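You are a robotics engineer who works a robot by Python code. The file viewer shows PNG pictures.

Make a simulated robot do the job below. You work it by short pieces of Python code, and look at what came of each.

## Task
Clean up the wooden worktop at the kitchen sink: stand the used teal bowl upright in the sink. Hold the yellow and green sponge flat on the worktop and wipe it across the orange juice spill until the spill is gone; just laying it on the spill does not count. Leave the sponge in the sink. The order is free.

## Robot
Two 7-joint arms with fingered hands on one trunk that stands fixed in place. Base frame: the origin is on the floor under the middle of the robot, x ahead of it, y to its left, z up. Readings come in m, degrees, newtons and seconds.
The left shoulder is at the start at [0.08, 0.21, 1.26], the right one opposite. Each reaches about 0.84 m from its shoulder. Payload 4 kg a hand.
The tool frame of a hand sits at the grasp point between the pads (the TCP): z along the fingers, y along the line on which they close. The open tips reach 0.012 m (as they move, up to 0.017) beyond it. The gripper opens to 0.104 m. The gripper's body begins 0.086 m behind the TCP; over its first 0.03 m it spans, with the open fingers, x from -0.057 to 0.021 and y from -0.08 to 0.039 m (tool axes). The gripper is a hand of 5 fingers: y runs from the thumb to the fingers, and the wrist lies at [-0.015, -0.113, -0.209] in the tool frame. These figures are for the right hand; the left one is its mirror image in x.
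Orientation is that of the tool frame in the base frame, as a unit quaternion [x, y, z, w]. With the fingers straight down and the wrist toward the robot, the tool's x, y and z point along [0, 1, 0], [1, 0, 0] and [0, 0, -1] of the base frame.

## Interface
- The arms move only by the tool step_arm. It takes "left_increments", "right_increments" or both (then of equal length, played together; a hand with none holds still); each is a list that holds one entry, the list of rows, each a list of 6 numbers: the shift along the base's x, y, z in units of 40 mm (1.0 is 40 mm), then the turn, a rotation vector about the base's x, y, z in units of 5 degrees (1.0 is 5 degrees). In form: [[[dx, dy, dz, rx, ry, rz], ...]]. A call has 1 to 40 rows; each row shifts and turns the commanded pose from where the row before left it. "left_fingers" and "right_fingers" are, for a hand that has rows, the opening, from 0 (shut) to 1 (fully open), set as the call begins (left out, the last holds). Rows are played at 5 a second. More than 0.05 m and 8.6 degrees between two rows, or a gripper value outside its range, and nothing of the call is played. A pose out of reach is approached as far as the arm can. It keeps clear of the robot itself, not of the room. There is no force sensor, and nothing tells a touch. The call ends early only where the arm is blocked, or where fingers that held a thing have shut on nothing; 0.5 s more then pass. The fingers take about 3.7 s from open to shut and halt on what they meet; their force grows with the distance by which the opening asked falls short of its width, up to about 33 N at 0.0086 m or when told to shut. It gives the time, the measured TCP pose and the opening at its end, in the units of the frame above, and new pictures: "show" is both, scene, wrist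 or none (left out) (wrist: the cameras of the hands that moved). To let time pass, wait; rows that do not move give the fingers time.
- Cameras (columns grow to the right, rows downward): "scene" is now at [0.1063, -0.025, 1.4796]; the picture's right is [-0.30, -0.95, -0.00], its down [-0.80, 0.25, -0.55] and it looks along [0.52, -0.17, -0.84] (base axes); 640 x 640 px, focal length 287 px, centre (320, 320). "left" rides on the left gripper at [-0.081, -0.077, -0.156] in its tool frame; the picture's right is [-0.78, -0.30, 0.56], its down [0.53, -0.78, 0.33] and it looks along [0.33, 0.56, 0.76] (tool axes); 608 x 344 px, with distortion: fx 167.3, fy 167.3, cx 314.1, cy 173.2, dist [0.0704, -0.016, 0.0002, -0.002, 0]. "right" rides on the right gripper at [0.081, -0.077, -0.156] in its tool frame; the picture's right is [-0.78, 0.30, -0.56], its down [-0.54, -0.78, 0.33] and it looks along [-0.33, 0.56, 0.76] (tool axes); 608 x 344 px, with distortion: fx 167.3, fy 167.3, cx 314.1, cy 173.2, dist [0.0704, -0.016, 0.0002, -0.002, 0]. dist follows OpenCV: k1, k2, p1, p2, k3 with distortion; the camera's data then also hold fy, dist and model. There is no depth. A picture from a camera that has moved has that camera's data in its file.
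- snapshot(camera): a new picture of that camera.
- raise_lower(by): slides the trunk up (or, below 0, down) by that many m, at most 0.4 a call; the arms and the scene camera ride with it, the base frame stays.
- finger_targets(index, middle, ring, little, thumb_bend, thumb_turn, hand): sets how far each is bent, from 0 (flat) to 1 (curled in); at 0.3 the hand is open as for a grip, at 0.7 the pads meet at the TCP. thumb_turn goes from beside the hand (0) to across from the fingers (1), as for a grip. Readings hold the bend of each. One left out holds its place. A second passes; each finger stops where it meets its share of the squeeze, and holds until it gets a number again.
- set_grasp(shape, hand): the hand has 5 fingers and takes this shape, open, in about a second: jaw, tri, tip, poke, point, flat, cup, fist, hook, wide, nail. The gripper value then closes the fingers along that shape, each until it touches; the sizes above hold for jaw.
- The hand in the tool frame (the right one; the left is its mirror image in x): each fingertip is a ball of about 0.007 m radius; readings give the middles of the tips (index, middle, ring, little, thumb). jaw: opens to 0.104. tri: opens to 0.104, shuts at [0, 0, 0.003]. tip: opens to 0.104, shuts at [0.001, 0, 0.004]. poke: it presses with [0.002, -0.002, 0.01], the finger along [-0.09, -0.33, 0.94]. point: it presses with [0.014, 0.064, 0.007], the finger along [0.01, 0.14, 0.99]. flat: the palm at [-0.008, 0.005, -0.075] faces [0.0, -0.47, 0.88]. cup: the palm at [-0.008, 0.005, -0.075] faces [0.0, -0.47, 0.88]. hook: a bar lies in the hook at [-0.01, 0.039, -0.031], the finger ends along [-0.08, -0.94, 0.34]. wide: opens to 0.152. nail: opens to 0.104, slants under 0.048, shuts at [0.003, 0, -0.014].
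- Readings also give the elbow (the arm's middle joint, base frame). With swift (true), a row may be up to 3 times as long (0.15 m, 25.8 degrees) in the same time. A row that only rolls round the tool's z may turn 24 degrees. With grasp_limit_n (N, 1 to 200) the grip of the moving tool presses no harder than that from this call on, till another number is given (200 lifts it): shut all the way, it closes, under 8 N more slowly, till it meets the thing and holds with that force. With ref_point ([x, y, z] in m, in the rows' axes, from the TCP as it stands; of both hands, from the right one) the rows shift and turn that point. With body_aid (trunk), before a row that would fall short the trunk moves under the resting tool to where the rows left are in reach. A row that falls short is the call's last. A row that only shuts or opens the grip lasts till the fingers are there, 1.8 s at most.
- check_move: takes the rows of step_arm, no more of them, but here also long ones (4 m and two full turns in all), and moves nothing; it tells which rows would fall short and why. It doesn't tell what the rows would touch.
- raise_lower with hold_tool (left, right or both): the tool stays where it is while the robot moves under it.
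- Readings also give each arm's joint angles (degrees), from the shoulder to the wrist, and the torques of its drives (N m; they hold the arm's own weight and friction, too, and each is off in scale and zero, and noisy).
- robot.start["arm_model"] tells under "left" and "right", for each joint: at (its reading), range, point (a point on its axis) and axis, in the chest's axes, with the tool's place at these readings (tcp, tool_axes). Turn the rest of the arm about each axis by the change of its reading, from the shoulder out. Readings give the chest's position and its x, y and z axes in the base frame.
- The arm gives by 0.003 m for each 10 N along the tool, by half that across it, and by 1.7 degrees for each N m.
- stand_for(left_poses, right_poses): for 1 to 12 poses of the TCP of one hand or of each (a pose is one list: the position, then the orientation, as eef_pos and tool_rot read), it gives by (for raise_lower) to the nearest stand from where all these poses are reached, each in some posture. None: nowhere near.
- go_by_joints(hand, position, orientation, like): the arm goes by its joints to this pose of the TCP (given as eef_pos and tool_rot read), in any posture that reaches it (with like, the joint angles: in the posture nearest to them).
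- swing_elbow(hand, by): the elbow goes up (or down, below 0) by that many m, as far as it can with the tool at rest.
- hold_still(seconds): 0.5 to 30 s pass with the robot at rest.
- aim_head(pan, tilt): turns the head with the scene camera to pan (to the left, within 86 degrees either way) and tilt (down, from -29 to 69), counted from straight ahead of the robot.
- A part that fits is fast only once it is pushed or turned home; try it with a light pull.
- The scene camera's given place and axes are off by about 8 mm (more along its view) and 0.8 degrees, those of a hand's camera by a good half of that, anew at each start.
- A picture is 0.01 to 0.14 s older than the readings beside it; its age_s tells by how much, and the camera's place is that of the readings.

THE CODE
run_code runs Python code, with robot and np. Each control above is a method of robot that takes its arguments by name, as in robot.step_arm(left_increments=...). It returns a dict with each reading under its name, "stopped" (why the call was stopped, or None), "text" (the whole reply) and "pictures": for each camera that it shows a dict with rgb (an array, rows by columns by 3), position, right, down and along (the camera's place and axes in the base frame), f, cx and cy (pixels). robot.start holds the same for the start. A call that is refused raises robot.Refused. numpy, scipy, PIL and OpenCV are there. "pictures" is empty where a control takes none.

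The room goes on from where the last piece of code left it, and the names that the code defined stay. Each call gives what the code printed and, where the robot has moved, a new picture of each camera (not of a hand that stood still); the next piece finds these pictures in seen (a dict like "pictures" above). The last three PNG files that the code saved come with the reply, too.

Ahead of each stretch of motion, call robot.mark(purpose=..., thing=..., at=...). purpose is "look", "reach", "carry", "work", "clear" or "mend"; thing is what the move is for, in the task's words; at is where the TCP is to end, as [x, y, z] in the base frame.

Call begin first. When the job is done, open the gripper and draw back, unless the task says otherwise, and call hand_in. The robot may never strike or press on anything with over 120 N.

Request:
begin()

```text
The code runs in /workdir/runs/start0.
time_s: 0.0
left_eef_pos: [0.5883, 0.0727, 1.2003]
left_tool_rot: [0.707, 0.707, 0.001, -0.002]
left_finger_gap: 0.1036
left_shape: jaw
left_bend: [0.3, 0.3, 0.3, 0.3, 0.3, 0.97]
left_fingertips: [[-0.0062, 0.0585, 0.0029], [0.0112, 0.0588, 0.0041], [0.0271, 0.0604, 0.0007], [0.0436, 0.0569, -0.0193], [-0.0001, -0.0589, 0.003]]
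left_joint angles: [-27.4, 71.8, 15.1, 79.3, -26.7, -110.4, -0.6]
left_joint torques: [-2.01, 16.79, -2.37, 3.16, 0.15, 0.87, 0.04]
left_elbow: [0.3256, 0.0772, 1.1467]
right_eef_pos: [0.3613, -0.3995, 1.1062]
right_tool_rot: [0.707, 0.707, 0.001, 0.0]
right_finger_gap: 0.1038
right_shape: jaw
right_bend: [0.3, 0.3, 0.3, 0.3, 0.3, 0.97]
right_fingertips: [[0.0061, 0.0572, 0.0033], [-0.0117, 0.0586, 0.0042], [-0.0278, 0.0595, -0.0001], [-0.0427, 0.0568, -0.0191], [0.0003, -0.0595, 0.0019]]
right_joint angles: [77.7, 47.7, -30.5, 119.4, 57.6, -115.4, -2.8]
right_joint torques: [1.05, 8.17, 1.68, 0.88, 0.13, 0.9, 0.04]
right_elbow: [0.1166, -0.4165, 1.0457]
trunk travel left (down, up): [-0.635, 0.205]
chest position: [0.0024, -0.0011, 1.2597]
chest axes: [[1.0, 0.0004, -0.0024], [-0.0004, 1.0, 0.0014], [0.0024, -0.0013, 1.0]]
head pan, tilt: [-17.6, 56.5]
at 0 s; pictures: scene, right, left
```

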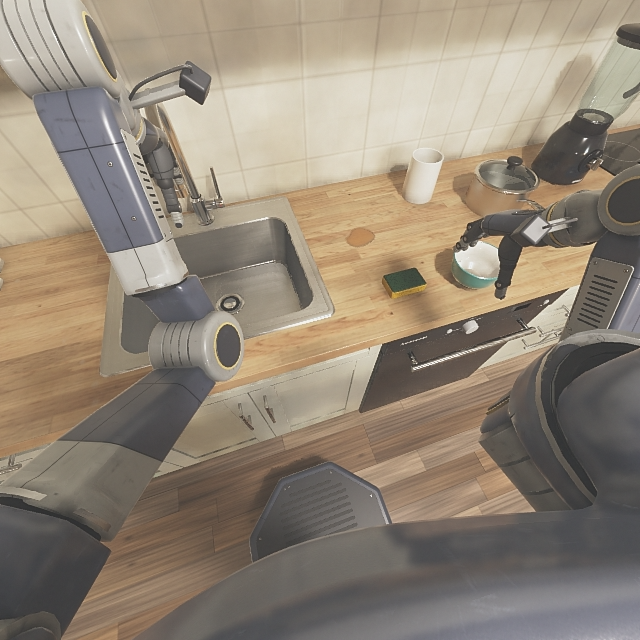

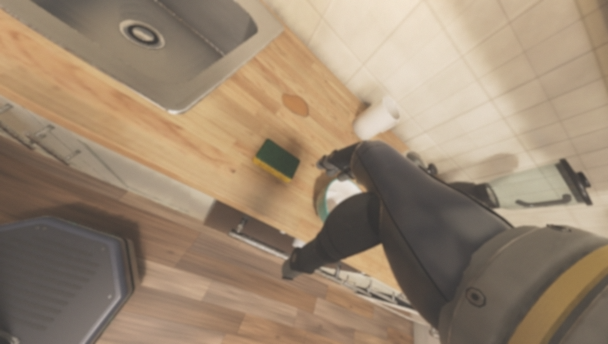

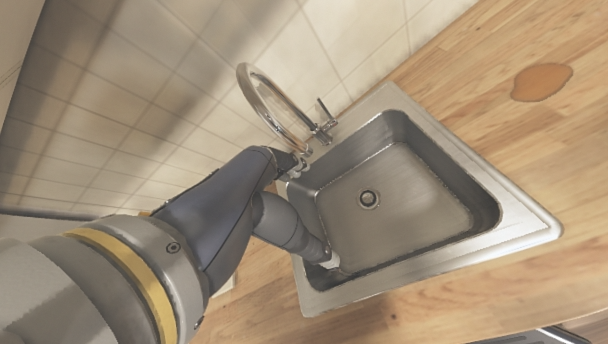

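```python
import json, cv2
from PIL import Image
S=robot.start
print(S.keys())
for k,v in S['pictures'].items():
    print(k,{a:(b if a!='rgb' else b.shape) for a,b in v.items()})
print(S['arm_model'])
def crop(p,box,scale,name,grid=20):
    im=Image.fromarray(p['rgb'] if isinstance(p,dict) else p).crop(box)
    im=im.resize((int(im.width*scale),int(im.height*scale)),Image.BICUBIC)
    a=np.array(im).copy()
    if grid:
        for x in range(-(-box[0]//grid)*grid,box[2],grid):
            X=int((x-box[0]+.5)*scale); cv2.line(a,(X,0),(X,8),(255,0,0),1); cv2.putText(a,str(x),(X-12,20),0,0.38,(255,0,0),1)
            for y in range(-(-box[1]//grid)*grid,box[3],grid):
                Y=int((y-box[1]+.5)*scale); cv2.circle(a,(X,Y),1,(255,0,0),-1)
        for y in range(-(-box[1]//grid)*grid,box[3],grid):
            Y=int((y-box[1]+.5)*scale); cv2.line(a,(0,Y),(8,Y),(255,0,0),1); cv2.putText(a,str(y),(10,Y+4),0,0.38,(255,0,0),1)
    Image.fromarray(a).save(name)
P0=S['pictures']
crop(P0['scene'],(330,190,530,330),6,'a.png')
crop(P0['right'],(220,70,400,240),6,'b.png')
crop(P0['scene'],(80,150,360,400),4,'c.png')
```

```text
dict_keys(['stopped', 'text', 'time_s', 'left_eef_pos', 'left_tool_rot', 'left_finger_gap', 'left_shape', 'left_bend', 'left_fingertips', 'left_joint angles', 'left_joint torques', 'left_elbow', 'right_eef_pos', 'right_tool_rot', 'right_finger_gap', 'right_shape', 'right_bend', 'right_fingertips', 'right_joint angles', 'right_joint torques', 'right_elbow', 'trunk travel left (down, up)', 'chest position', 'chest axes', 'head pan, tilt', 'pictures', 'arm_model'])
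scene {'position': array([ 0.1063, -0.025 ,  1.4796]), 'right': array([-3.023e-01, -9.532e-01, -6.000e-04]), 'down': array([-0.7963,  0.2529, -0.5495]), 'along': array([ 0.524 , -0.1657, -0.8355]), 'f': 287.4, 'cx': 320.0, 'cy': 320.0, 'age_s': 0.036, 'rgb': (640, 640, 3)}
right {'position': array([ 0.2834, -0.3188,  1.2614]), 'right': array([ 0.297 , -0.7765,  0.5558]), 'down': array([-0.7771, -0.5348, -0.3318]), 'along': array([ 0.5549, -0.3334, -0.7623]), 'f': 167.3, 'cx': 314.1, 'cy': 173.2, 'fy': 167.3, 'dist': array([ 0.0704, -0.016 ,  0.0002, -0.002 ,  0.    ]), 'model': 'radial', 'age_s': 0.026, 'rgb': (344, 608, 3)}
left {'position': array([ 0.5099, -0.0096,  1.355 ]), 'right': array([-0.297 , -0.7749, -0.5579]), 'down': array([-0.7775,  0.5355, -0.3298]), 'along': array([ 0.5543,  0.3358, -0.7616]), 'f': 167.3, 'cx': 314.1, 'cy': 173.2, 'fy': 167.3, 'dist': array([ 0.0704, -0.016 ,  0.0002, -0.002 ,  0.    ]), 'model': 'radial', 'age_s': 0.041, 'rgb': (344, 608, 3)}
{'left': {'at': [-27.41, 71.77, 15.09, 79.34, -26.75, -110.42, -0.57], 'range': [[-107.0, 107.0], [-66.0, 124.0], [-147.0, 147.0], [2.0, 147.0], [-164.0, 164.0], [-115.0, 115.0], [-172.0, 172.0]], 'point': [[0.0768, 0.2118, 0.07], [0.077, 0.2117, 0.0], [0.1529, 0.1723, -0.0279], [0.3224, 0.0785, -0.1114], [0.3586, 0.0885, -0.0208], [0.4678, 0.0907, 0.1515], [0.5102, 0.0906, 0.0957]], 'axis': [[-0.0024, 0.0014, 1.0], [-0.4604, -0.8877, 0.0001], [-0.8439, 0.4377, 0.3102], [-0.3728, -0.8943, 0.2477], [-0.5352, -0.0108, -0.8447], [0.0082, -0.9999, 0.0076], [-0.6048, 0.0011, 0.7964]], 'slides': [False, False, False, False, False, False, False], 'tcp': [0.5821, 0.0754, -0.0573], 'tool_axes': [[-0.0003, 1.0, -0.0016], [1.0, 0.0003, 0.0038], [0.0038, -0.0016, -1.0]]}, 'right': {'at': [77.72, 47.75, -30.54,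 119.39, 57.62, -115.36, -2.82], 'range': [[-107.0, 107.0], [-66.0, 124.0], [-147.0, 147.0], [2.0, 147.0], [-164.0, 164.0], [-115.0, 115.0], [-172.0, 172.0]], 'point': [[0.0768, -0.2082, 0.0706], [0.077, -0.2083, 0.0006], [0.0913, -0.2735, -0.0598], [0.1123, -0.4164, -0.2135], [0.1477, -0.4034, -0.123], [0.2417, -0.4121, 0.0578], [0.284, -0.4122, 0.0021]], 'axis': [[0.0024, -0.0014, -1.0], [-0.9771, -0.2128, -0.0021], [0.1591, -0.7241, -0.671], [-0.7697, -0.5166, 0.375], [0.4606, -0.0427, 0.8866], [-0.039, -0.9989, -0.0279], [0.604, -0.0013, -0.797]], 'slides': [False, False, False, False, False, False, False], 'tcp': [0.3557, -0.3975, -0.1511], 'tool_axes': [[-0.0003, 1.0, -0.0018], [1.0, 0.0003, 0.0028], [0.0028, -0.0018, -1.0]]}}
at 0 s; pictures: a.png, b.png, c.png
```

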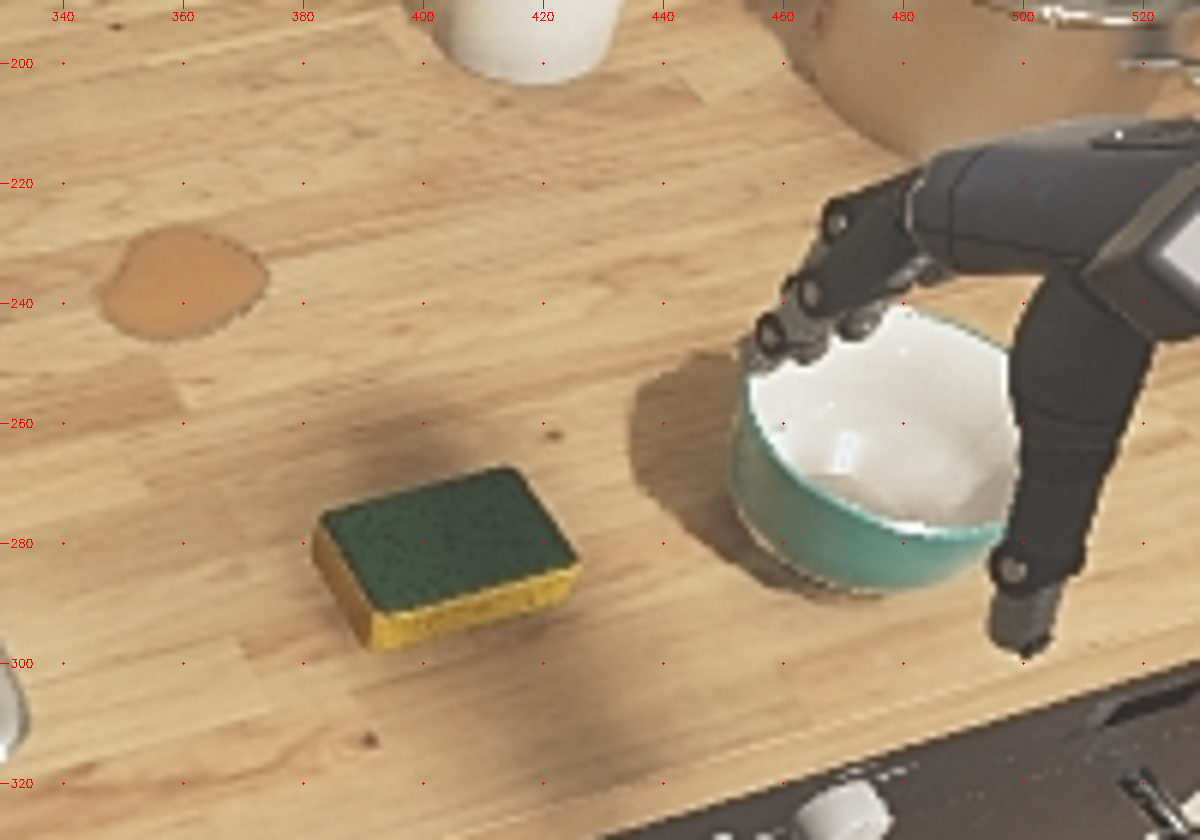

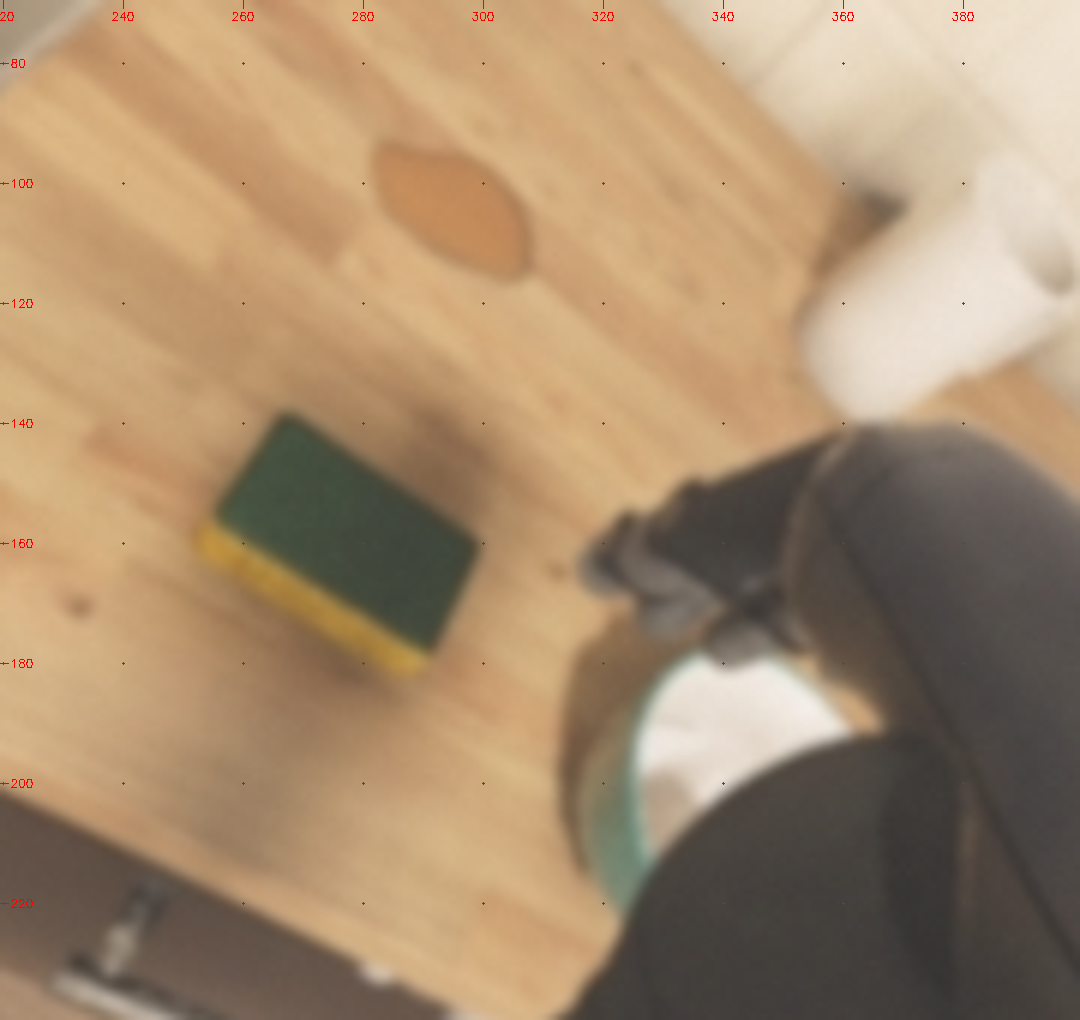

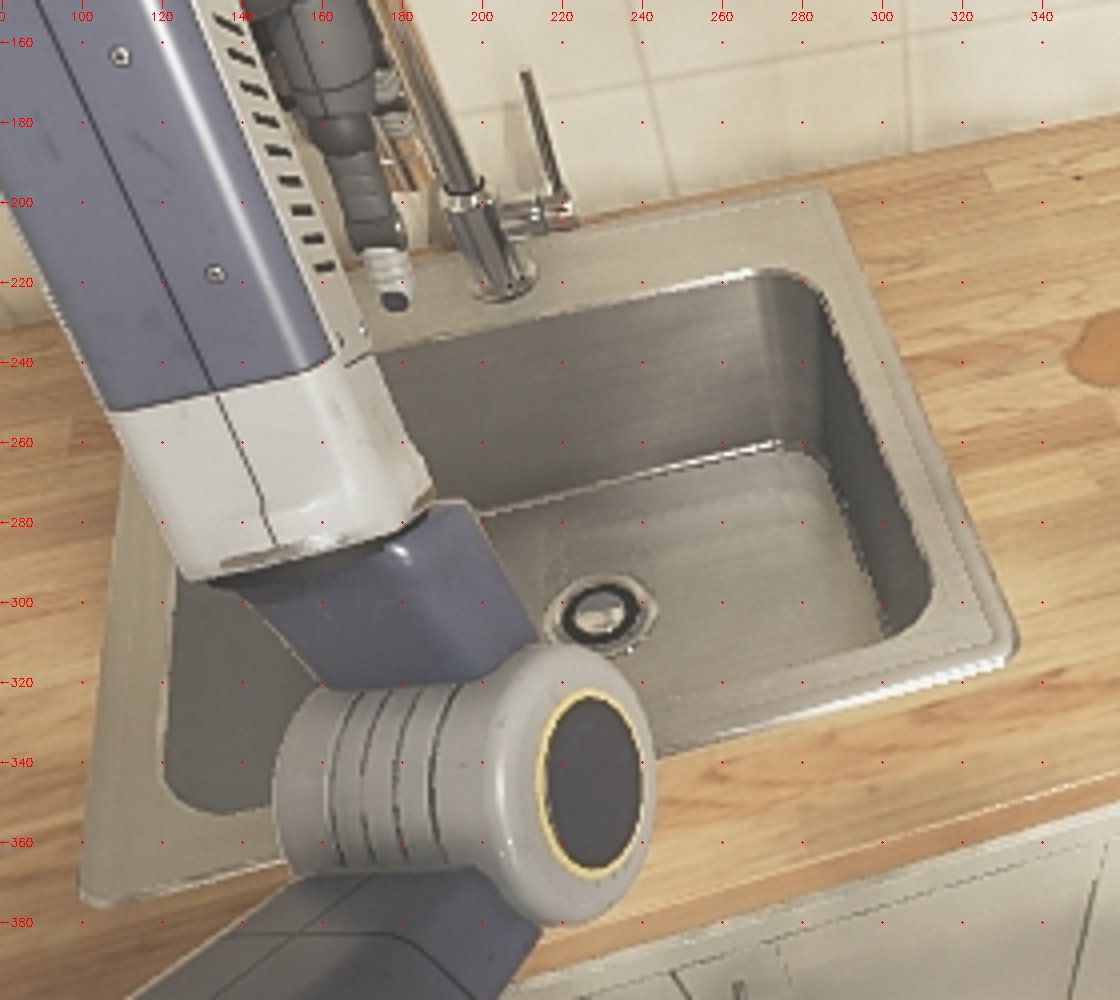

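```python
def ray(p,u,v):
    if 'dist' in p:
        K=np.array([[p['f'],0,p['cx']],[0,p['fy'],p['cy']],[0,0,1]])
        x,y=cv2.undistortPointsIter(np.array([[[u,v]]],float),K,np.array(p['dist']),None,None,(3,100,1e-9))[0,0]
    else: x,y=(u-p['cx'])/p['f'],(v-p['cy'])/p['f']
    d=x*np.array(p['right'])+y*np.array(p['down'])+np.array(p['along'])
    return np.array(p['position']),d/np.linalg.norm(d)
def proj(p,X):
    X=np.atleast_2d(X)-p['position']
    c=np.stack([X@p['right'],X@p['down'],X@p['along']],1)
    x,y=c[:,0]/c[:,2],c[:,1]/c[:,2]
    if 'dist' in p:
        k1,k2,p1,p2,k3=p['dist']; r=x*x+y*y; g=1+k1*r+k2*r*r
        x,y=x*g+2*p1*x*y+p2*(r+2*x*x), y*g+p1*(r+2*y*y)+2*p2*x*y
    return np.stack([x*p['f']+p['cx'],y*p['f']+p['cy']],1)
def onz(p,u,v,z):
    o,d=ray(p,u,v); return o+d*(z-o[2])/d[2]
def tri(obs):
    A=np.zeros((3,3));b=np.zeros(3);rs=[]
    for p,u,v in obs:
        o,d=ray(p,u,v);M=np.eye(3)-np.outer(d,d);A+=M;b+=M@o;rs.append((o,M))
    X=np.linalg.solve(A,b)
    return X.round(4),[round(float(np.linalg.norm(M@(X-o))),4) for o,M in rs]
np.set_printoptions(precision=4,suppress=True)
s,r,l=P0['scene'],P0['right'],P0['left']
print('sponge BL',tri([(s,382,275),(r,267,137.5)]))
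print('sponge BR',tri([(s,415,266.5),(r,299.5,160)]))
print('sponge FR',tri([(s,426.5,283.5),(r,291.5,179)]))
print('sponge FL',tri([(s,392,292),(r,255,155)]))
print('knot',tri([(s,391,312.8),(r,232.3,170.3)]))
print('knot2',tri([(s,421.8,262),(r,312.5,164.3)]))
print('spill',tri([(s,360,236.7),(r,295,104.5),(l,541,82)]))
print('drain',tri([(s,229.5,303),(r,142,33.5),(l,368,198)]))
crop(l,(270,50,608,330),3.5,'a.png')
crop(r,(0,0,320,140),4,'b.png')
```

```text
sponge BL (array([ 0.5251, -0.3203,  0.9407]), [0.0006, 0.0006])
sponge BR (array([ 0.5217, -0.4088,  0.9459]), [0.0008, 0.0008])
sponge FR (array([ 0.4668, -0.4119,  0.9419]), [0.0003, 0.0003])
sponge FL (array([ 0.4688, -0.3205,  0.9412]), [0.0005, 0.0005])
knot (array([ 0.4256, -0.3025,  0.9199]), [0.0002, 0.0002])
knot2 (array([ 0.5548, -0.4551,  0.9176]), [0.0005, 0.0005])
spill (array([ 0.7093, -0.3339,  0.9068]), [0.0053, 0.0026, 0.0059])
drain (array([0.7195, 0.0896, 0.7456]), [0.0059, 0.0021, 0.0043])
at 0 s; pictures: a.png, b.png
```

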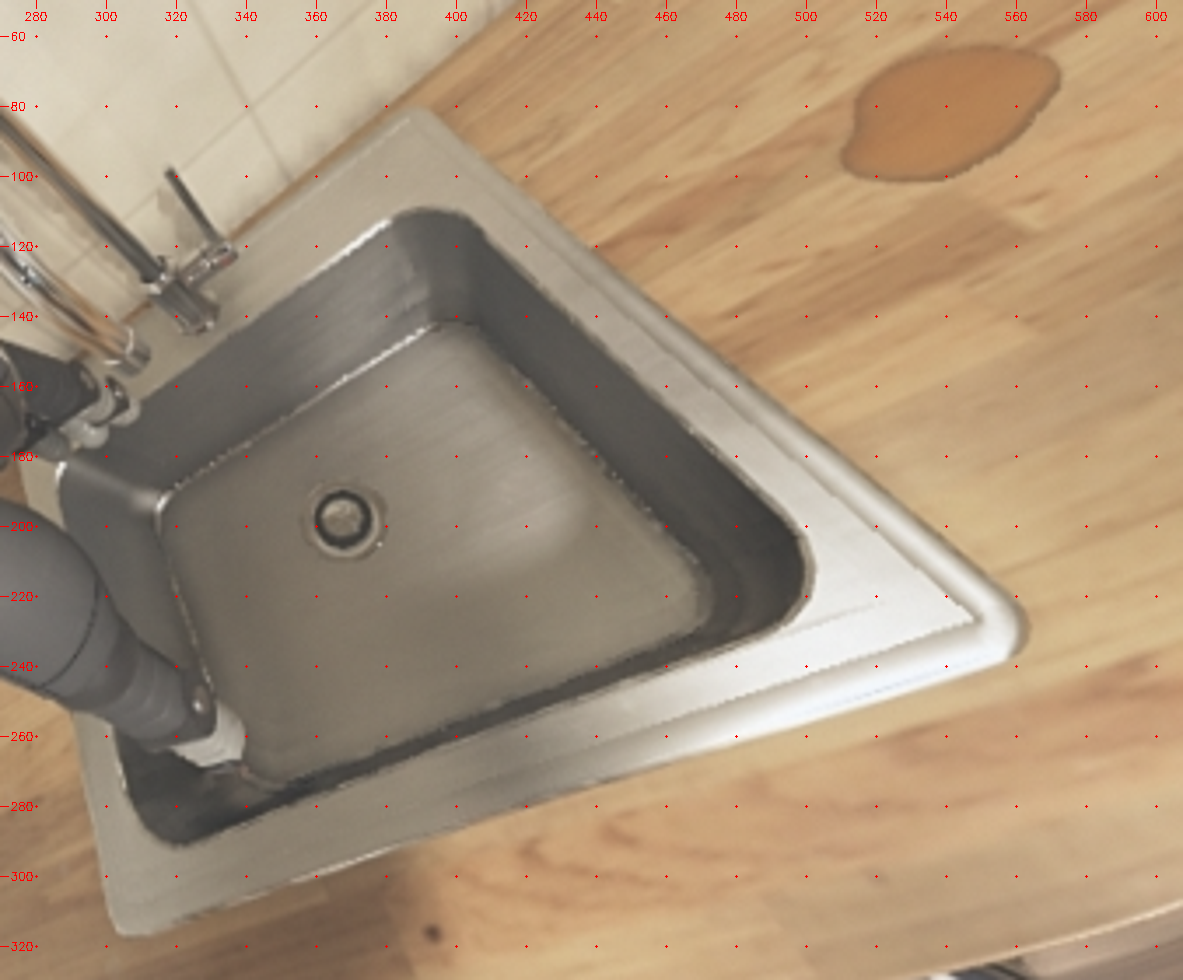

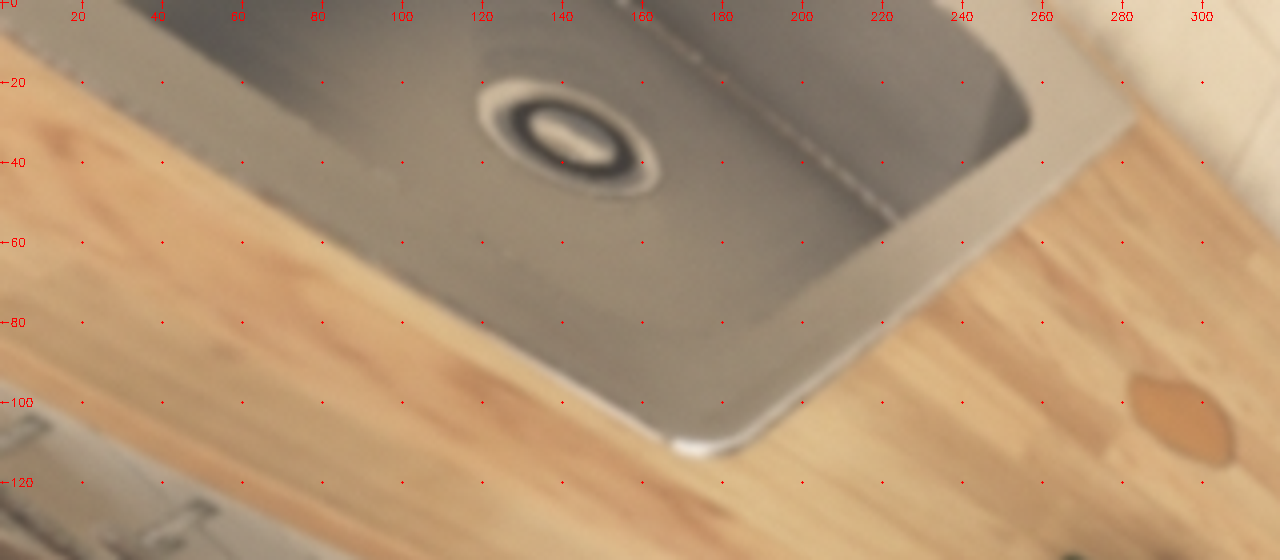

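```python
def ortho(p,z,xr=(0.3,1.0),yr=(-0.9,0.45),res=0.00125,grid=True):
    xs=np.arange(xr[1],xr[0],-res); ys=np.arange(yr[1],yr[0],-res)
    X,Y=np.meshgrid(xs,ys,indexing='ij')
    P=np.stack([X.ravel(),Y.ravel(),np.full(X.size,z)],1)
    uv=proj(p,P).astype(np.float32)
    c=(P-p['position']); dep=c@p['along']; rr=(np.linalg.norm(c,axis=1)**2-dep**2)/dep**2
    uv[(dep<0.01)|(rr>4.8)]=-10
    im=cv2.remap(p['rgb'],uv[:,0].reshape(X.shape),uv[:,1].reshape(X.shape),cv2.INTER_CUBIC)
    if grid:
        for x in np.arange(np.ceil(xr[0]*10)/10,xr[1],0.1):
            for y in np.arange(np.ceil(yr[0]*10)/10,yr[1],0.1):
                a=(int(round((yr[1]-y)/res)),int(round((xr[1]-x)/res)))
                cv2.drawMarker(im,a,(255,0,0),0,7)
                if abs(x-np.ceil(xr[0]*10+.5)/10)<1e-6: cv2.putText(im,'%.1f'%y,(a[0]-12,im.shape[0]-8),0,.4,(255,0,0))
            cv2.putText(im,'%.1f'%x,(2,a[1]),0,.4,(255,0,0))
    return im
for n,p in zip('abc',(s,r,l)): Image.fromarray(ortho(p,0.912)).save(n+'.png')
```

```text
at 0 s; pictures: a.png, b.png, c.png
```

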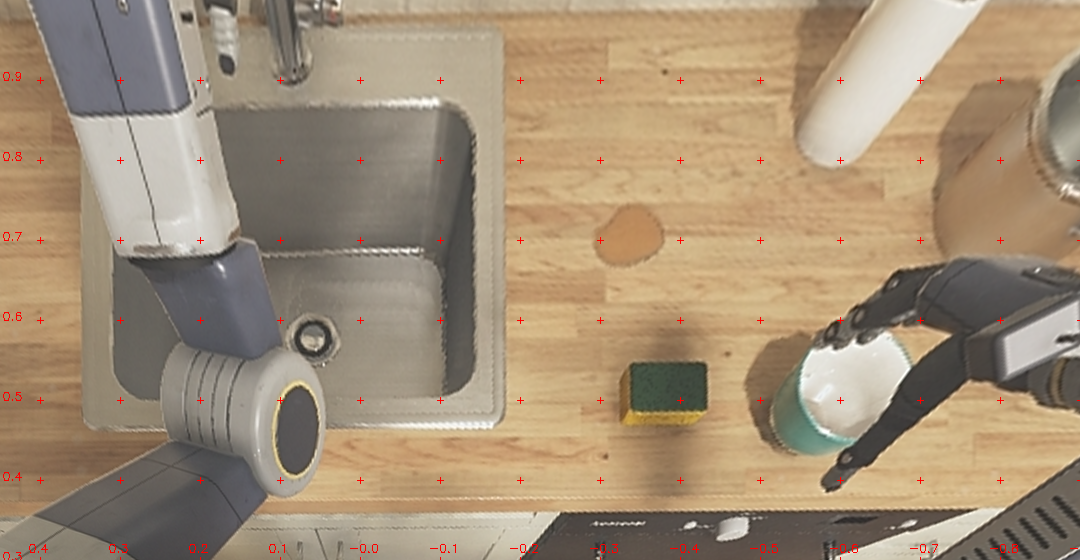

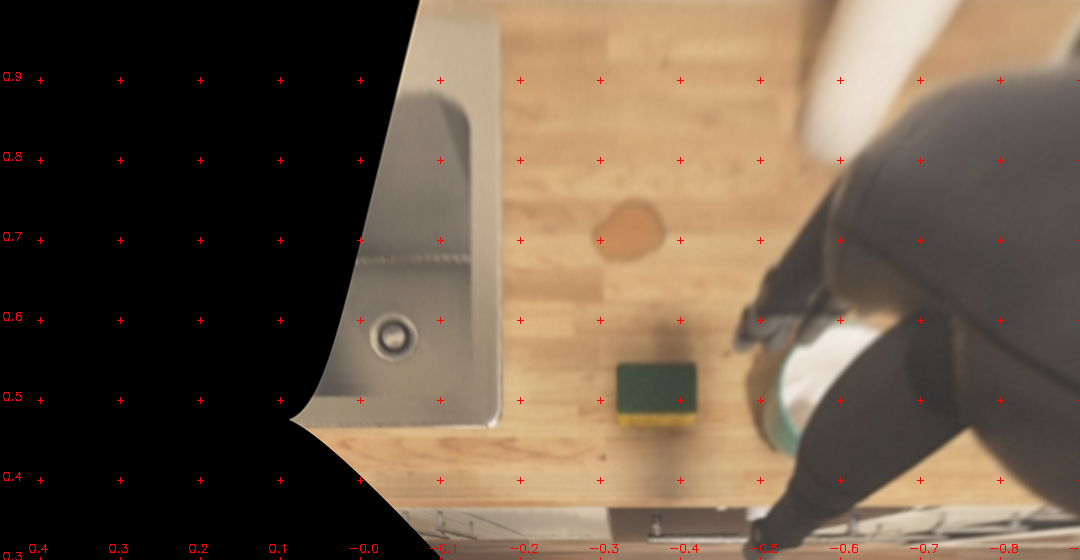

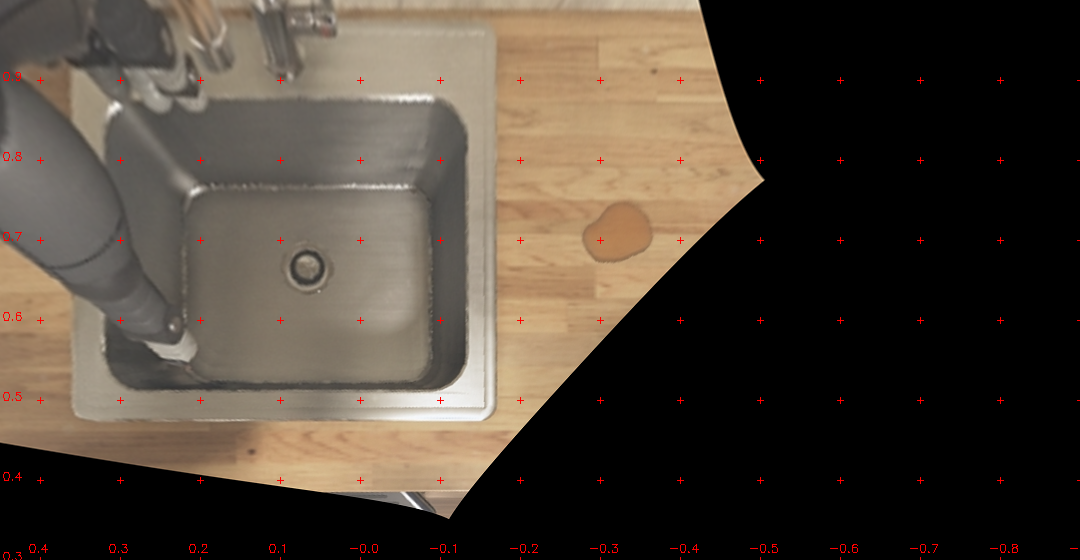

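```python
from scipy.spatial.transform import Rotation as Rot, Slerp
crop(s,(120,60,260,240),6,'a.png')
crop(l,(210,40,360,200),6,'b.png')
print('spout end',tri([(s,180,196),(l,308,153)]))
print('lever top',tri([(s,211,167),(l,318,98)]))
print('tap base',tri([(s,206,219),(l,327,140)]))
R0=Rot.from_quat([.70711,.70711,0,0])
def RZ(yaw,pitch=0): return Rot.from_euler('z',yaw,degrees=True)*Rot.from_euler('y',pitch,degrees=True)*R0
def pose(p,R): return list(map(float,p))+list(map(float,R.as_quat()))
for name,ps in dict(sponge=[pose([.496,-.36,.935],R0)],wipe=[pose([.735,-.43,.935],R0),pose([.735,-.24,.935],R0)],wipex=[pose([.77,-.33,.935],R0)],
   sink1=[pose([.64,.12,.77],RZ(30))],sink2=[pose([.66,-.02,.79],RZ(15))]).items():
    print(name,robot.stand_for(right_poses=ps)['text'])
o=robot.check_move(right_increments=[[[ (0.496-.3613)/.04,(-.36+.3995)/.04,(0.935-1.1062)/.04,0,0,0],[.239/.04,-.07/.04,0,0,0,0]]])
print(o)
```

```text
spout end (array([0.7441, 0.0955, 1.1046]), [0.0017, 0.0017])
lever top (array([0.9265, 0.025 , 1.0611]), [0.0028, 0.0028])
tap base (array([0.9095, 0.086 , 0.9225]), [0.0038, 0.0038])
sponge by: 0.0
wipe by: None
wipex by: None
sink1 by: -0.1
sink2 by: -0.2
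{'stopped': None, 'text': 'every row is in reach\nright fingertips at the last pose, as now bent (base frame): [[0.792, -0.424, 0.933], [0.793, -0.441, 0.932], [0.793, -0.458, 0.936], [0.791, -0.473, 0.955], [0.675, -0.43, 0.934]]', 'every row is in reach': '', 'right fingertips at the last pose, as now bent (base frame)': [[0.792, -0.424, 0.933], [0.793, -0.441, 0.932], [0.793, -0.458, 0.936], [0.791, -0.473, 0.955], [0.675, -0.43, 0.934]], 'pictures': {}}
at 0 s; pictures: scene, a.png, b.png
```

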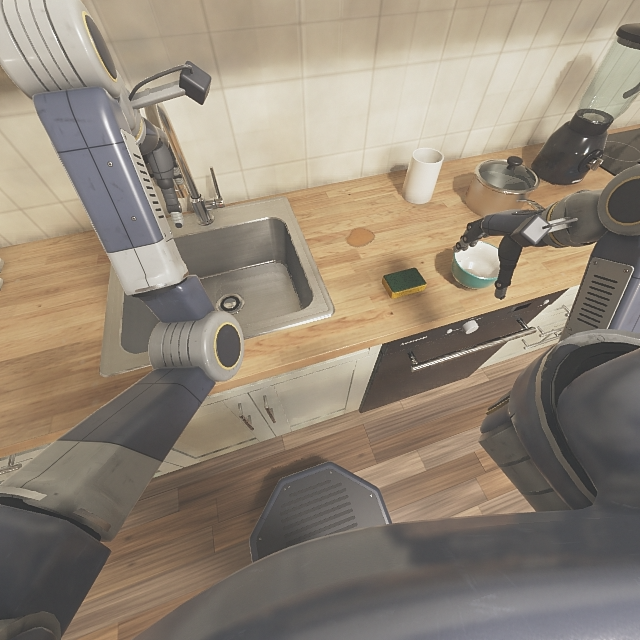

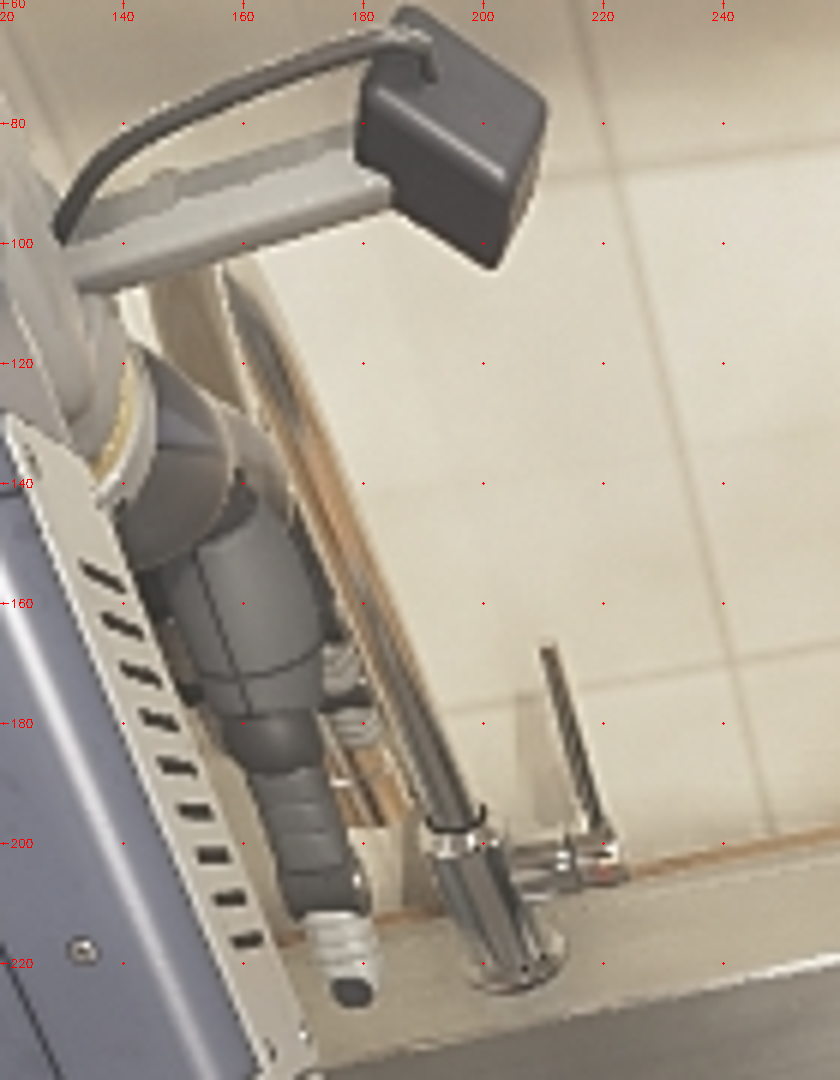

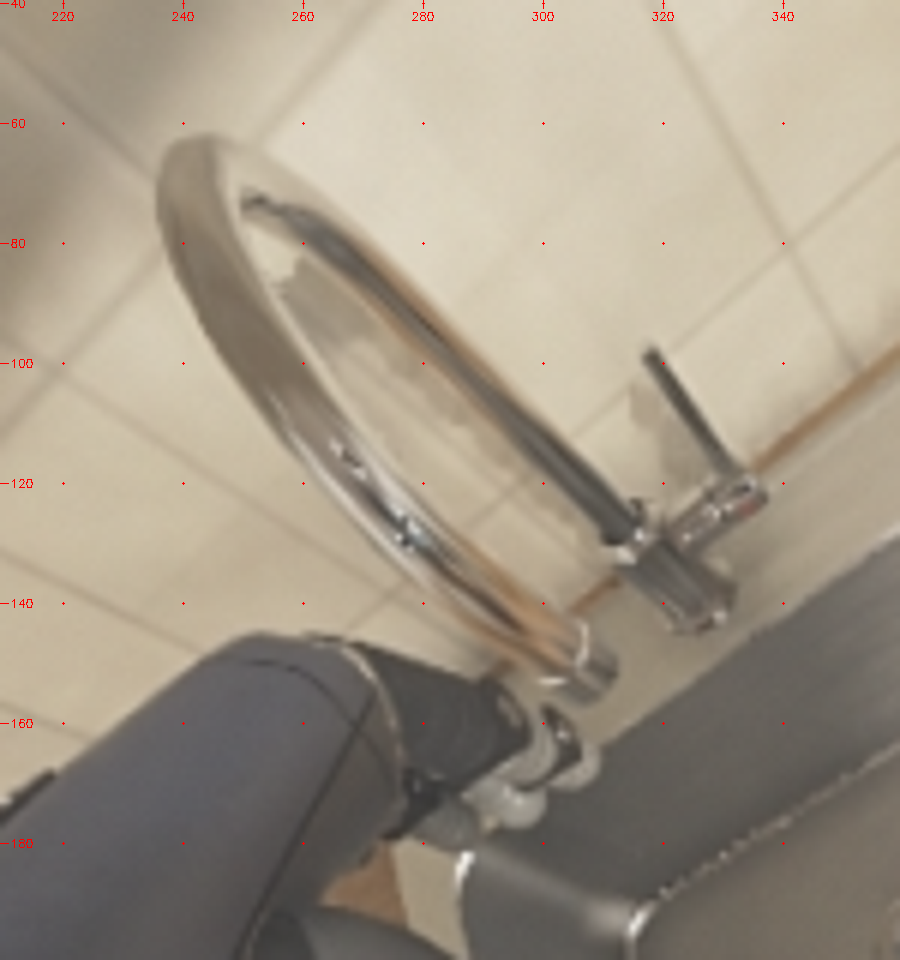

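```python
from scipy.interpolate import CubicSpline, PchipInterpolator
AM=S['arm_model']
def fk(hand,q,st):
    m=AM[hand]; R=np.array(st['chest axes']).T; t=np.array(st['chest position']); pts=[];ax=[]
    for i in range(7):
        p=np.array(m['point'][i]);a=np.array(m['axis'][i])
        pts.append(R@p+t);ax.append(R@a)
        Ri=Rot.from_rotvec(a/np.linalg.norm(a)*np.radians(q[i]-m['at'][i])).as_matrix()
        t=t+R@(p-Ri@p);R=R@Ri
    return R@np.array(m['tcp'])+t,R@np.array(m['tool_axes']).T,np.array(pts),np.array(ax)
m=AM['right'];pp=np.array(m['point']);print(np.linalg.norm(pp[3]-pp[1]),np.linalg.norm(pp[5]-pp[3]))
cmd={h:(np.array(S[h+'_eef_pos']),Rot.from_quat(S[h+'_tool_rot'])) for h in('left','right')}
def path(start,wps,v=0.032,w=6.0,blend=0.04,ramp=3,n=None):
    """rounded polyline through wps [(pos,Rot)], eased; returns list of poses"""
    Ps=[np.array(start[0],float)]+[np.array(a,float) for a,b in wps]; Rs=[start[1]]+[b for a,b in wps]
    seg=[max(np.linalg.norm(Ps[i+1]-Ps[i])/v,np.degrees((Rs[i+1]*Rs[i].inv()).magnitude())/w,1e-4) for i in range(len(wps))]
    T=np.r_[0,np.cumsum(seg)]; rv=np.array([(R*Rs[0].inv()).as_rotvec() for R in Rs]); Z=np.c_[np.array(Ps),rv]
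    f=lambda t:np.array([np.interp(t,T,Z[:,k]) for k in range(6)])
    def g(t):
        for i in range(1,len(T)-1):
            b=min(blend/v,seg[i-1]/2,seg[i]/2)
            if abs(t-T[i])<b:
                u=(t-T[i]+b)/(2*b); return (1-u)**2*f(T[i]-b)+2*u*(1-u)*f(T[i])+u*u*f(T[i]+b)
        return f(t)
    if n is None: n=int(np.ceil(T[-1]+ramp))
    k=np.arange(n)+.5; sp=np.minimum(1,np.minimum(k,n-k)/max(ramp,.5)); ts=np.cumsum(sp)/sp.sum()*T[-1]
    return [(z[:3],Rot.from_rotvec(z[3:])*Rs[0]) for z in map(g,ts)]
def rows(start,ps):
    out=[];a=start
    for b in ps:
        out.append([float(x) for x in np.r_[(b[0]-a[0])/.04,np.degrees((b[1]*a[1].inv()).as_rotvec())/5]]);a=b
    return out
LOG=[]
def rep(o,h='right'):
    print('t',o['time_s'],'stopped',o['stopped']); 
    for k in('eef_pos','tool_rot','finger_gap','bend','fingertips','joint angles','joint torques','elbow'): print(' ',k,o[h+'_'+k])
    print('  cmd',cmd[h][0],'chest',o.get('chest position'))
def go(right=None,left=None,quiet=False,**kw):
    global last
    if right is not None: kw['right_increments']=[rows(cmd['right'],right)]
    if left is not None: kw['left_increments']=[rows(cmd['left'],left)]
    o=robot.step_arm(**kw); last=o; LOG.append(o)
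    if right is not None: cmd['right']=right[-1]
    if left is not None: cmd['left']=left[-1]
    if o['stopped']: print(o['text'])
    elif not quiet: rep(o,'right' if right is not None else 'left')
    return o
def chk(wps,h='right',left=None):
    kw={h+'_increments':[rows(cmd[h],[(np.array(a,float),b) for a,b in wps])]}
    if left: kw['left_increments']=[rows(cmd['left'],[(np.array(left[0],float),left[1])]*len(wps))]
    print(robot.check_move(**kw)['text'].split('\nright fingertips')[0].split('\nleft fingertips')[0])
LP=([.42,.40,1.16],R0)
chk([LP],'left')
base=[([.496,-.36,1.02],R0),([.496,-.36,.935],R0),([.735,-.43,.935],R0),([.735,-.24,.935],R0),([.69,-.3,1.0],R0)]
chk(base+[([.64,.13,1.0],RZ(30)),([.64,.13,.77],RZ(30))],left=LP)
chk(base+[([.66,-.02,1.0],RZ(20)),([.66,-.02,.78],RZ(20))],left=LP)
chk(base[:2]+[([.77,-.33,.935],R0)],left=LP)
chk(base[:2]+[([.75,-.33,.935],R0)],left=LP)
```

```text
0.300650145518009 0.30061027926536377
every row is in reach
right hand would fall short: row 7 (row 7: joint 4 at its end (1 is at the shoulder); short by 0.018 m and 0.0 degrees; the last pose is in reach with the trunk moved by -0.15 m; with body_aid the robot looks for a place from which the rows are in reach)
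every row is in reach
every row is in reach
every row is in reach
at 0 s; pictures: scene
```

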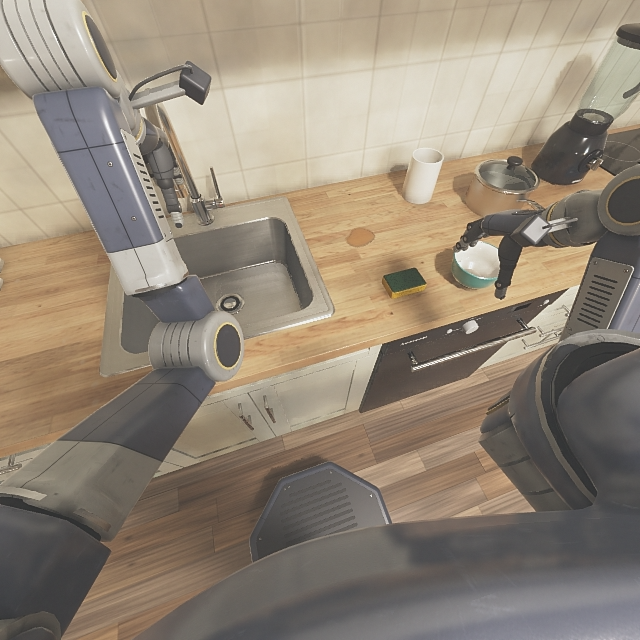

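```python
robot.mark(purpose='reach',thing='yellow and green sponge',at=[.496,-.359,.936])
pl=path(cmd['left'],[LP],v=.04)
pr=path(cmd['right'],[([.496,-.359,.995],R0)],n=len(pl))
o=go(right=pr,left=pl,right_fingers=0.85,show='both')
P1=o['pictures']
```

```text
t 3.9 stopped None
  eef_pos [0.4945, -0.3589, 0.9947]
  tool_rot [0.707, 0.707, 0.001, -0.001]
  finger_gap 0.089
  bend [0.36, 0.36, 0.36, 0.36, 0.35, 0.98]
  fingertips [[0.0058, 0.0512, 0.0038], [-0.0108, 0.0513, 0.0039], [-0.0267, 0.0523, 0.0], [-0.0428, 0.052, -0.0162], [0.0005, -0.0524, 0.0027]]
  joint angles [68.8, 42.5, -54.6, 102.4, 39.5, -85.8, 2.0]
  joint torques [1.46, 7.88, 2.65, 3.45, 0.07, 0.78, 0.05]
  elbow [0.135, -0.3958, 1.032]
  cmd [ 0.496 -0.359  0.995] chest [0.002, 0.0006, 1.2603]
at 4 s; pictures: scene, right, left
```

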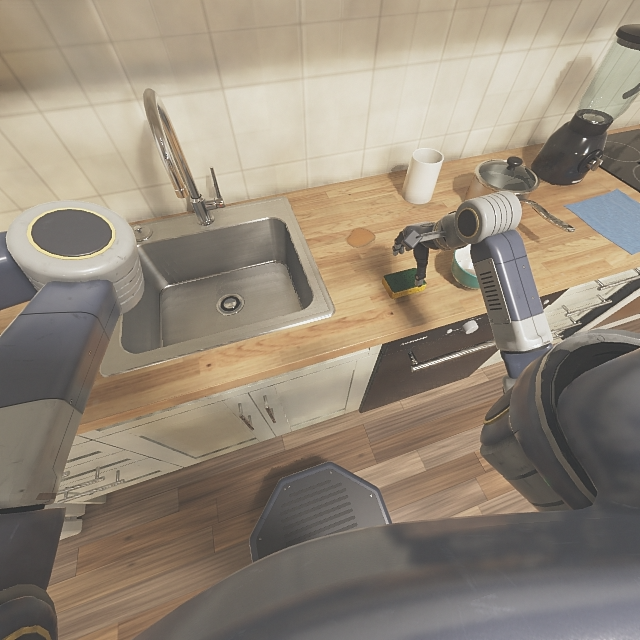

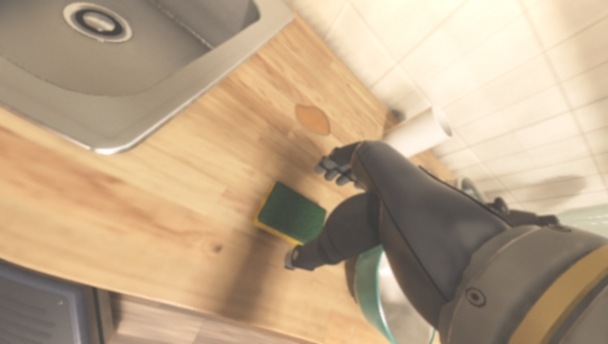

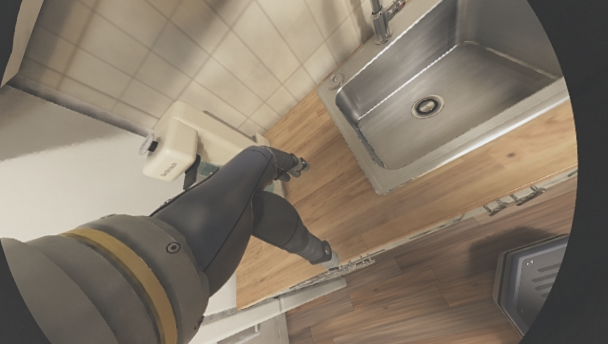

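```python
from scipy.optimize import least_squares
s1,r1,l1=P1['scene'],P1['right'],P1['left']
def tips(o,h='right'): return Rot.from_quat(o[h+'_tool_rot']).apply(np.array(o[h+'_fingertips']))+o[h+'_eef_pos']
def cropm(p,box,scale,name,pts=None,lines=None,grid=20):
    crop(p,box,scale,name,grid); a=np.array(Image.open(name))
    tf=lambda X:((proj(p,X)-np.array(box[:2])+.5)*scale)
    if pts is not None:
        for u in tf(pts): cv2.drawMarker(a,(int(u[0]),int(u[1])),(0,255,255),0,11)
    for L in (lines or []): cv2.polylines(a,[tf(L).astype(np.int32)],True,(255,0,255),1)
    Image.fromarray(a).save(name)
cropm(r1,(200,130,380,290),6,'a.png',tips(o))
cropm(s1,(370,200,490,310),8,'b.png',tips(o))
def bp(im):
    g=np.log(im.astype(np.float32)+20); g=g[...,1]+g[...,2]-1.2*g[...,0]
    return cv2.GaussianBlur(g,(0,0),2)-cv2.GaussianBlur(g,(0,0),9)
def matches(pa,pb,z=.912,xr=(0.3,1.0),yr=(-0.9,0.6),res=.00125,h=28,sr=18,thr=.78):
    A=ortho(pa,z,xr,yr,res,False);B=ortho(pb,z,xr,yr,res,False)
    wood=lambda I:((I[...,0].astype(int)-I[...,2])>38)&(I[...,0]>120)&(I[...,2]>70)
    wa,wb=wood(A),wood(B);a,b=bp(A),bp(B);out=[]
    for i in range(h+sr,a.shape[0]-h-sr,20):
        for j in range(h+sr,a.shape[1]-h-sr,20):
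            if xr[1]-(i+h)*res<.38: continue
            if wa[i-h-5:i+h+5,j-h-5:j+h+5].mean()<.995 or wb[i-h-8:i+h+8,j-h-8:j+h+8].mean()<.99: continue
            c=cv2.matchTemplate(b[i-h-sr:i+h+sr,j-h-sr:j+h+sr],a[i-h:i+h,j-h:j+h],cv2.TM_CCOEFF_NORMED)
            u,v=np.unravel_index(c.argmax(),c.shape)
            if c.max()<thr or min(u,v)<2 or max(u,v)>2*sr-2: continue
            cy=2*c[u,v]-c[u-1,v]-c[u+1,v];cx=2*c[u,v]-c[u,v-1]-c[u,v+1]
            if cx<.005: continue
            du=u-sr+(c[u+1,v]-c[u-1,v])/2/cy;dv=v-sr+(c[u,v+1]-c[u,v-1])/2/cx
            out.append((proj(pa,[xr[1]-i*res,yr[1]-j*res,z])[0],proj(pb,[xr[1]-(i+du)*res,yr[1]-(j+dv)*res,z])[0]))
    return out
V={'s':(s,'scene'),'r':(r,'right'),'l':(l,'left'),'r1':(r1,'right'),'l1':(l1,'left')}
M={}
import itertools
for a,b in itertools.combinations(V,2):
    M[a,b]=matches(V[a][0],V[b][0]);print(a,b,len(M[a,b]))
def corr(p,e):
    A=np.stack([p['right'],p['down'],p['along']],1);q=dict(p);B=A@Rot.from_rotvec(e[3:]).as_matrix()
    q['position']=np.array(p['position'])+A@e[:3];q['right'],q['down'],q['along']=B.T;return q
CI={'scene':0,'right':1,'left':2}
def onzs(p,uv,z):
    uv=np.asarray(uv,float)
    if 'dist' in p:
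        K=np.array([[p['f'],0,p['cx']],[0,p['fy'],p['cy']],[0,0,1]])
        xy=cv2.undistortPointsIter(uv[:,None],K,np.array(p['dist']),None,None,(3,50,1e-9))[:,0]
    else: xy=(uv-[p['cx'],p['cy']])/p['f']
    d=xy[:,:1]*p['right']+xy[:,1:]*p['down']+p['along'];return p['position']+d*((z-p['position'][2])/d[:,2:])
FREE=[[('s',229.5,303),('r',142.3,33.7),('l',367.5,198)]]
KNOWN=[]
def ba():
    def res(x):
        C={k:corr(p,x[6*CI[c]:6*CI[c]+6]) for k,(p,c) in V.items()};z=x[18];out=[]
        for (a,b),mm in M.items():
            if len(mm)==0: continue
            mm=np.array(mm);out.append(((proj(C[b],onzs(C[a],mm[:,0],z))-mm[:,1])/.7).ravel())
        for i,F in enumerate(FREE):
            for k,u,v in F: out.append((proj(C[k],x[19+3*i:22+3*i])[0]-[u,v])/.6)
        for k,X,u,v in KNOWN: out.append((proj(C[k],X)[0]-[u,v])/1.)
        out=np.concatenate(out);out=np.sign(out)*np.sqrt(2*(np.sqrt(1+out**2)-1))
        sig=np.r_[.004,.004,.007,[.008]*3,.0025,.0025,.004,[.005]*3,.0025,.0025,.004,[.005]*3]
        return np.r_[out,x[:18]/sig]
    x0=np.r_[np.zeros(18),.912,np.concatenate([tri([(V[k][0],u,v) for k,u,v in F])[0] for F in FREE])]
    R=least_squares(res,x0,x_scale=.01);sd=np.sqrt(np.diag(np.linalg.inv(R.jac.T@R.jac)))
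    print('z',R.x[18],sd[18],'rms',np.sqrt((R.fun[:-18]**2).mean()));print(R.x[:18].reshape(3,6));print(R.x[19:].reshape(-1,3));return R.x
E=ba()
cc=lambda p,c:corr(p,E[6*CI[c]:6*CI[c]+6])
```

```text
s r 123
s l 106
s r1 117
s l1 54
r l 73
r r1 145
r l1 0
l r1 85
l l1 23
r1 l1 0
z 0.9101922892951471 0.002259489124358736 rms 0.35762295165820157
[[-0.0025  0.0001 -0.0032 -0.0003 -0.0018  0.0081]
 [-0.0011 -0.002   0.0058 -0.0046 -0.0025  0.0011]
 [ 0.0018  0.0004 -0.0079  0.0019  0.0053 -0.002 ]]
[[0.7206 0.0885 0.7431]]
at 4 s; pictures: a.png, b.png
```

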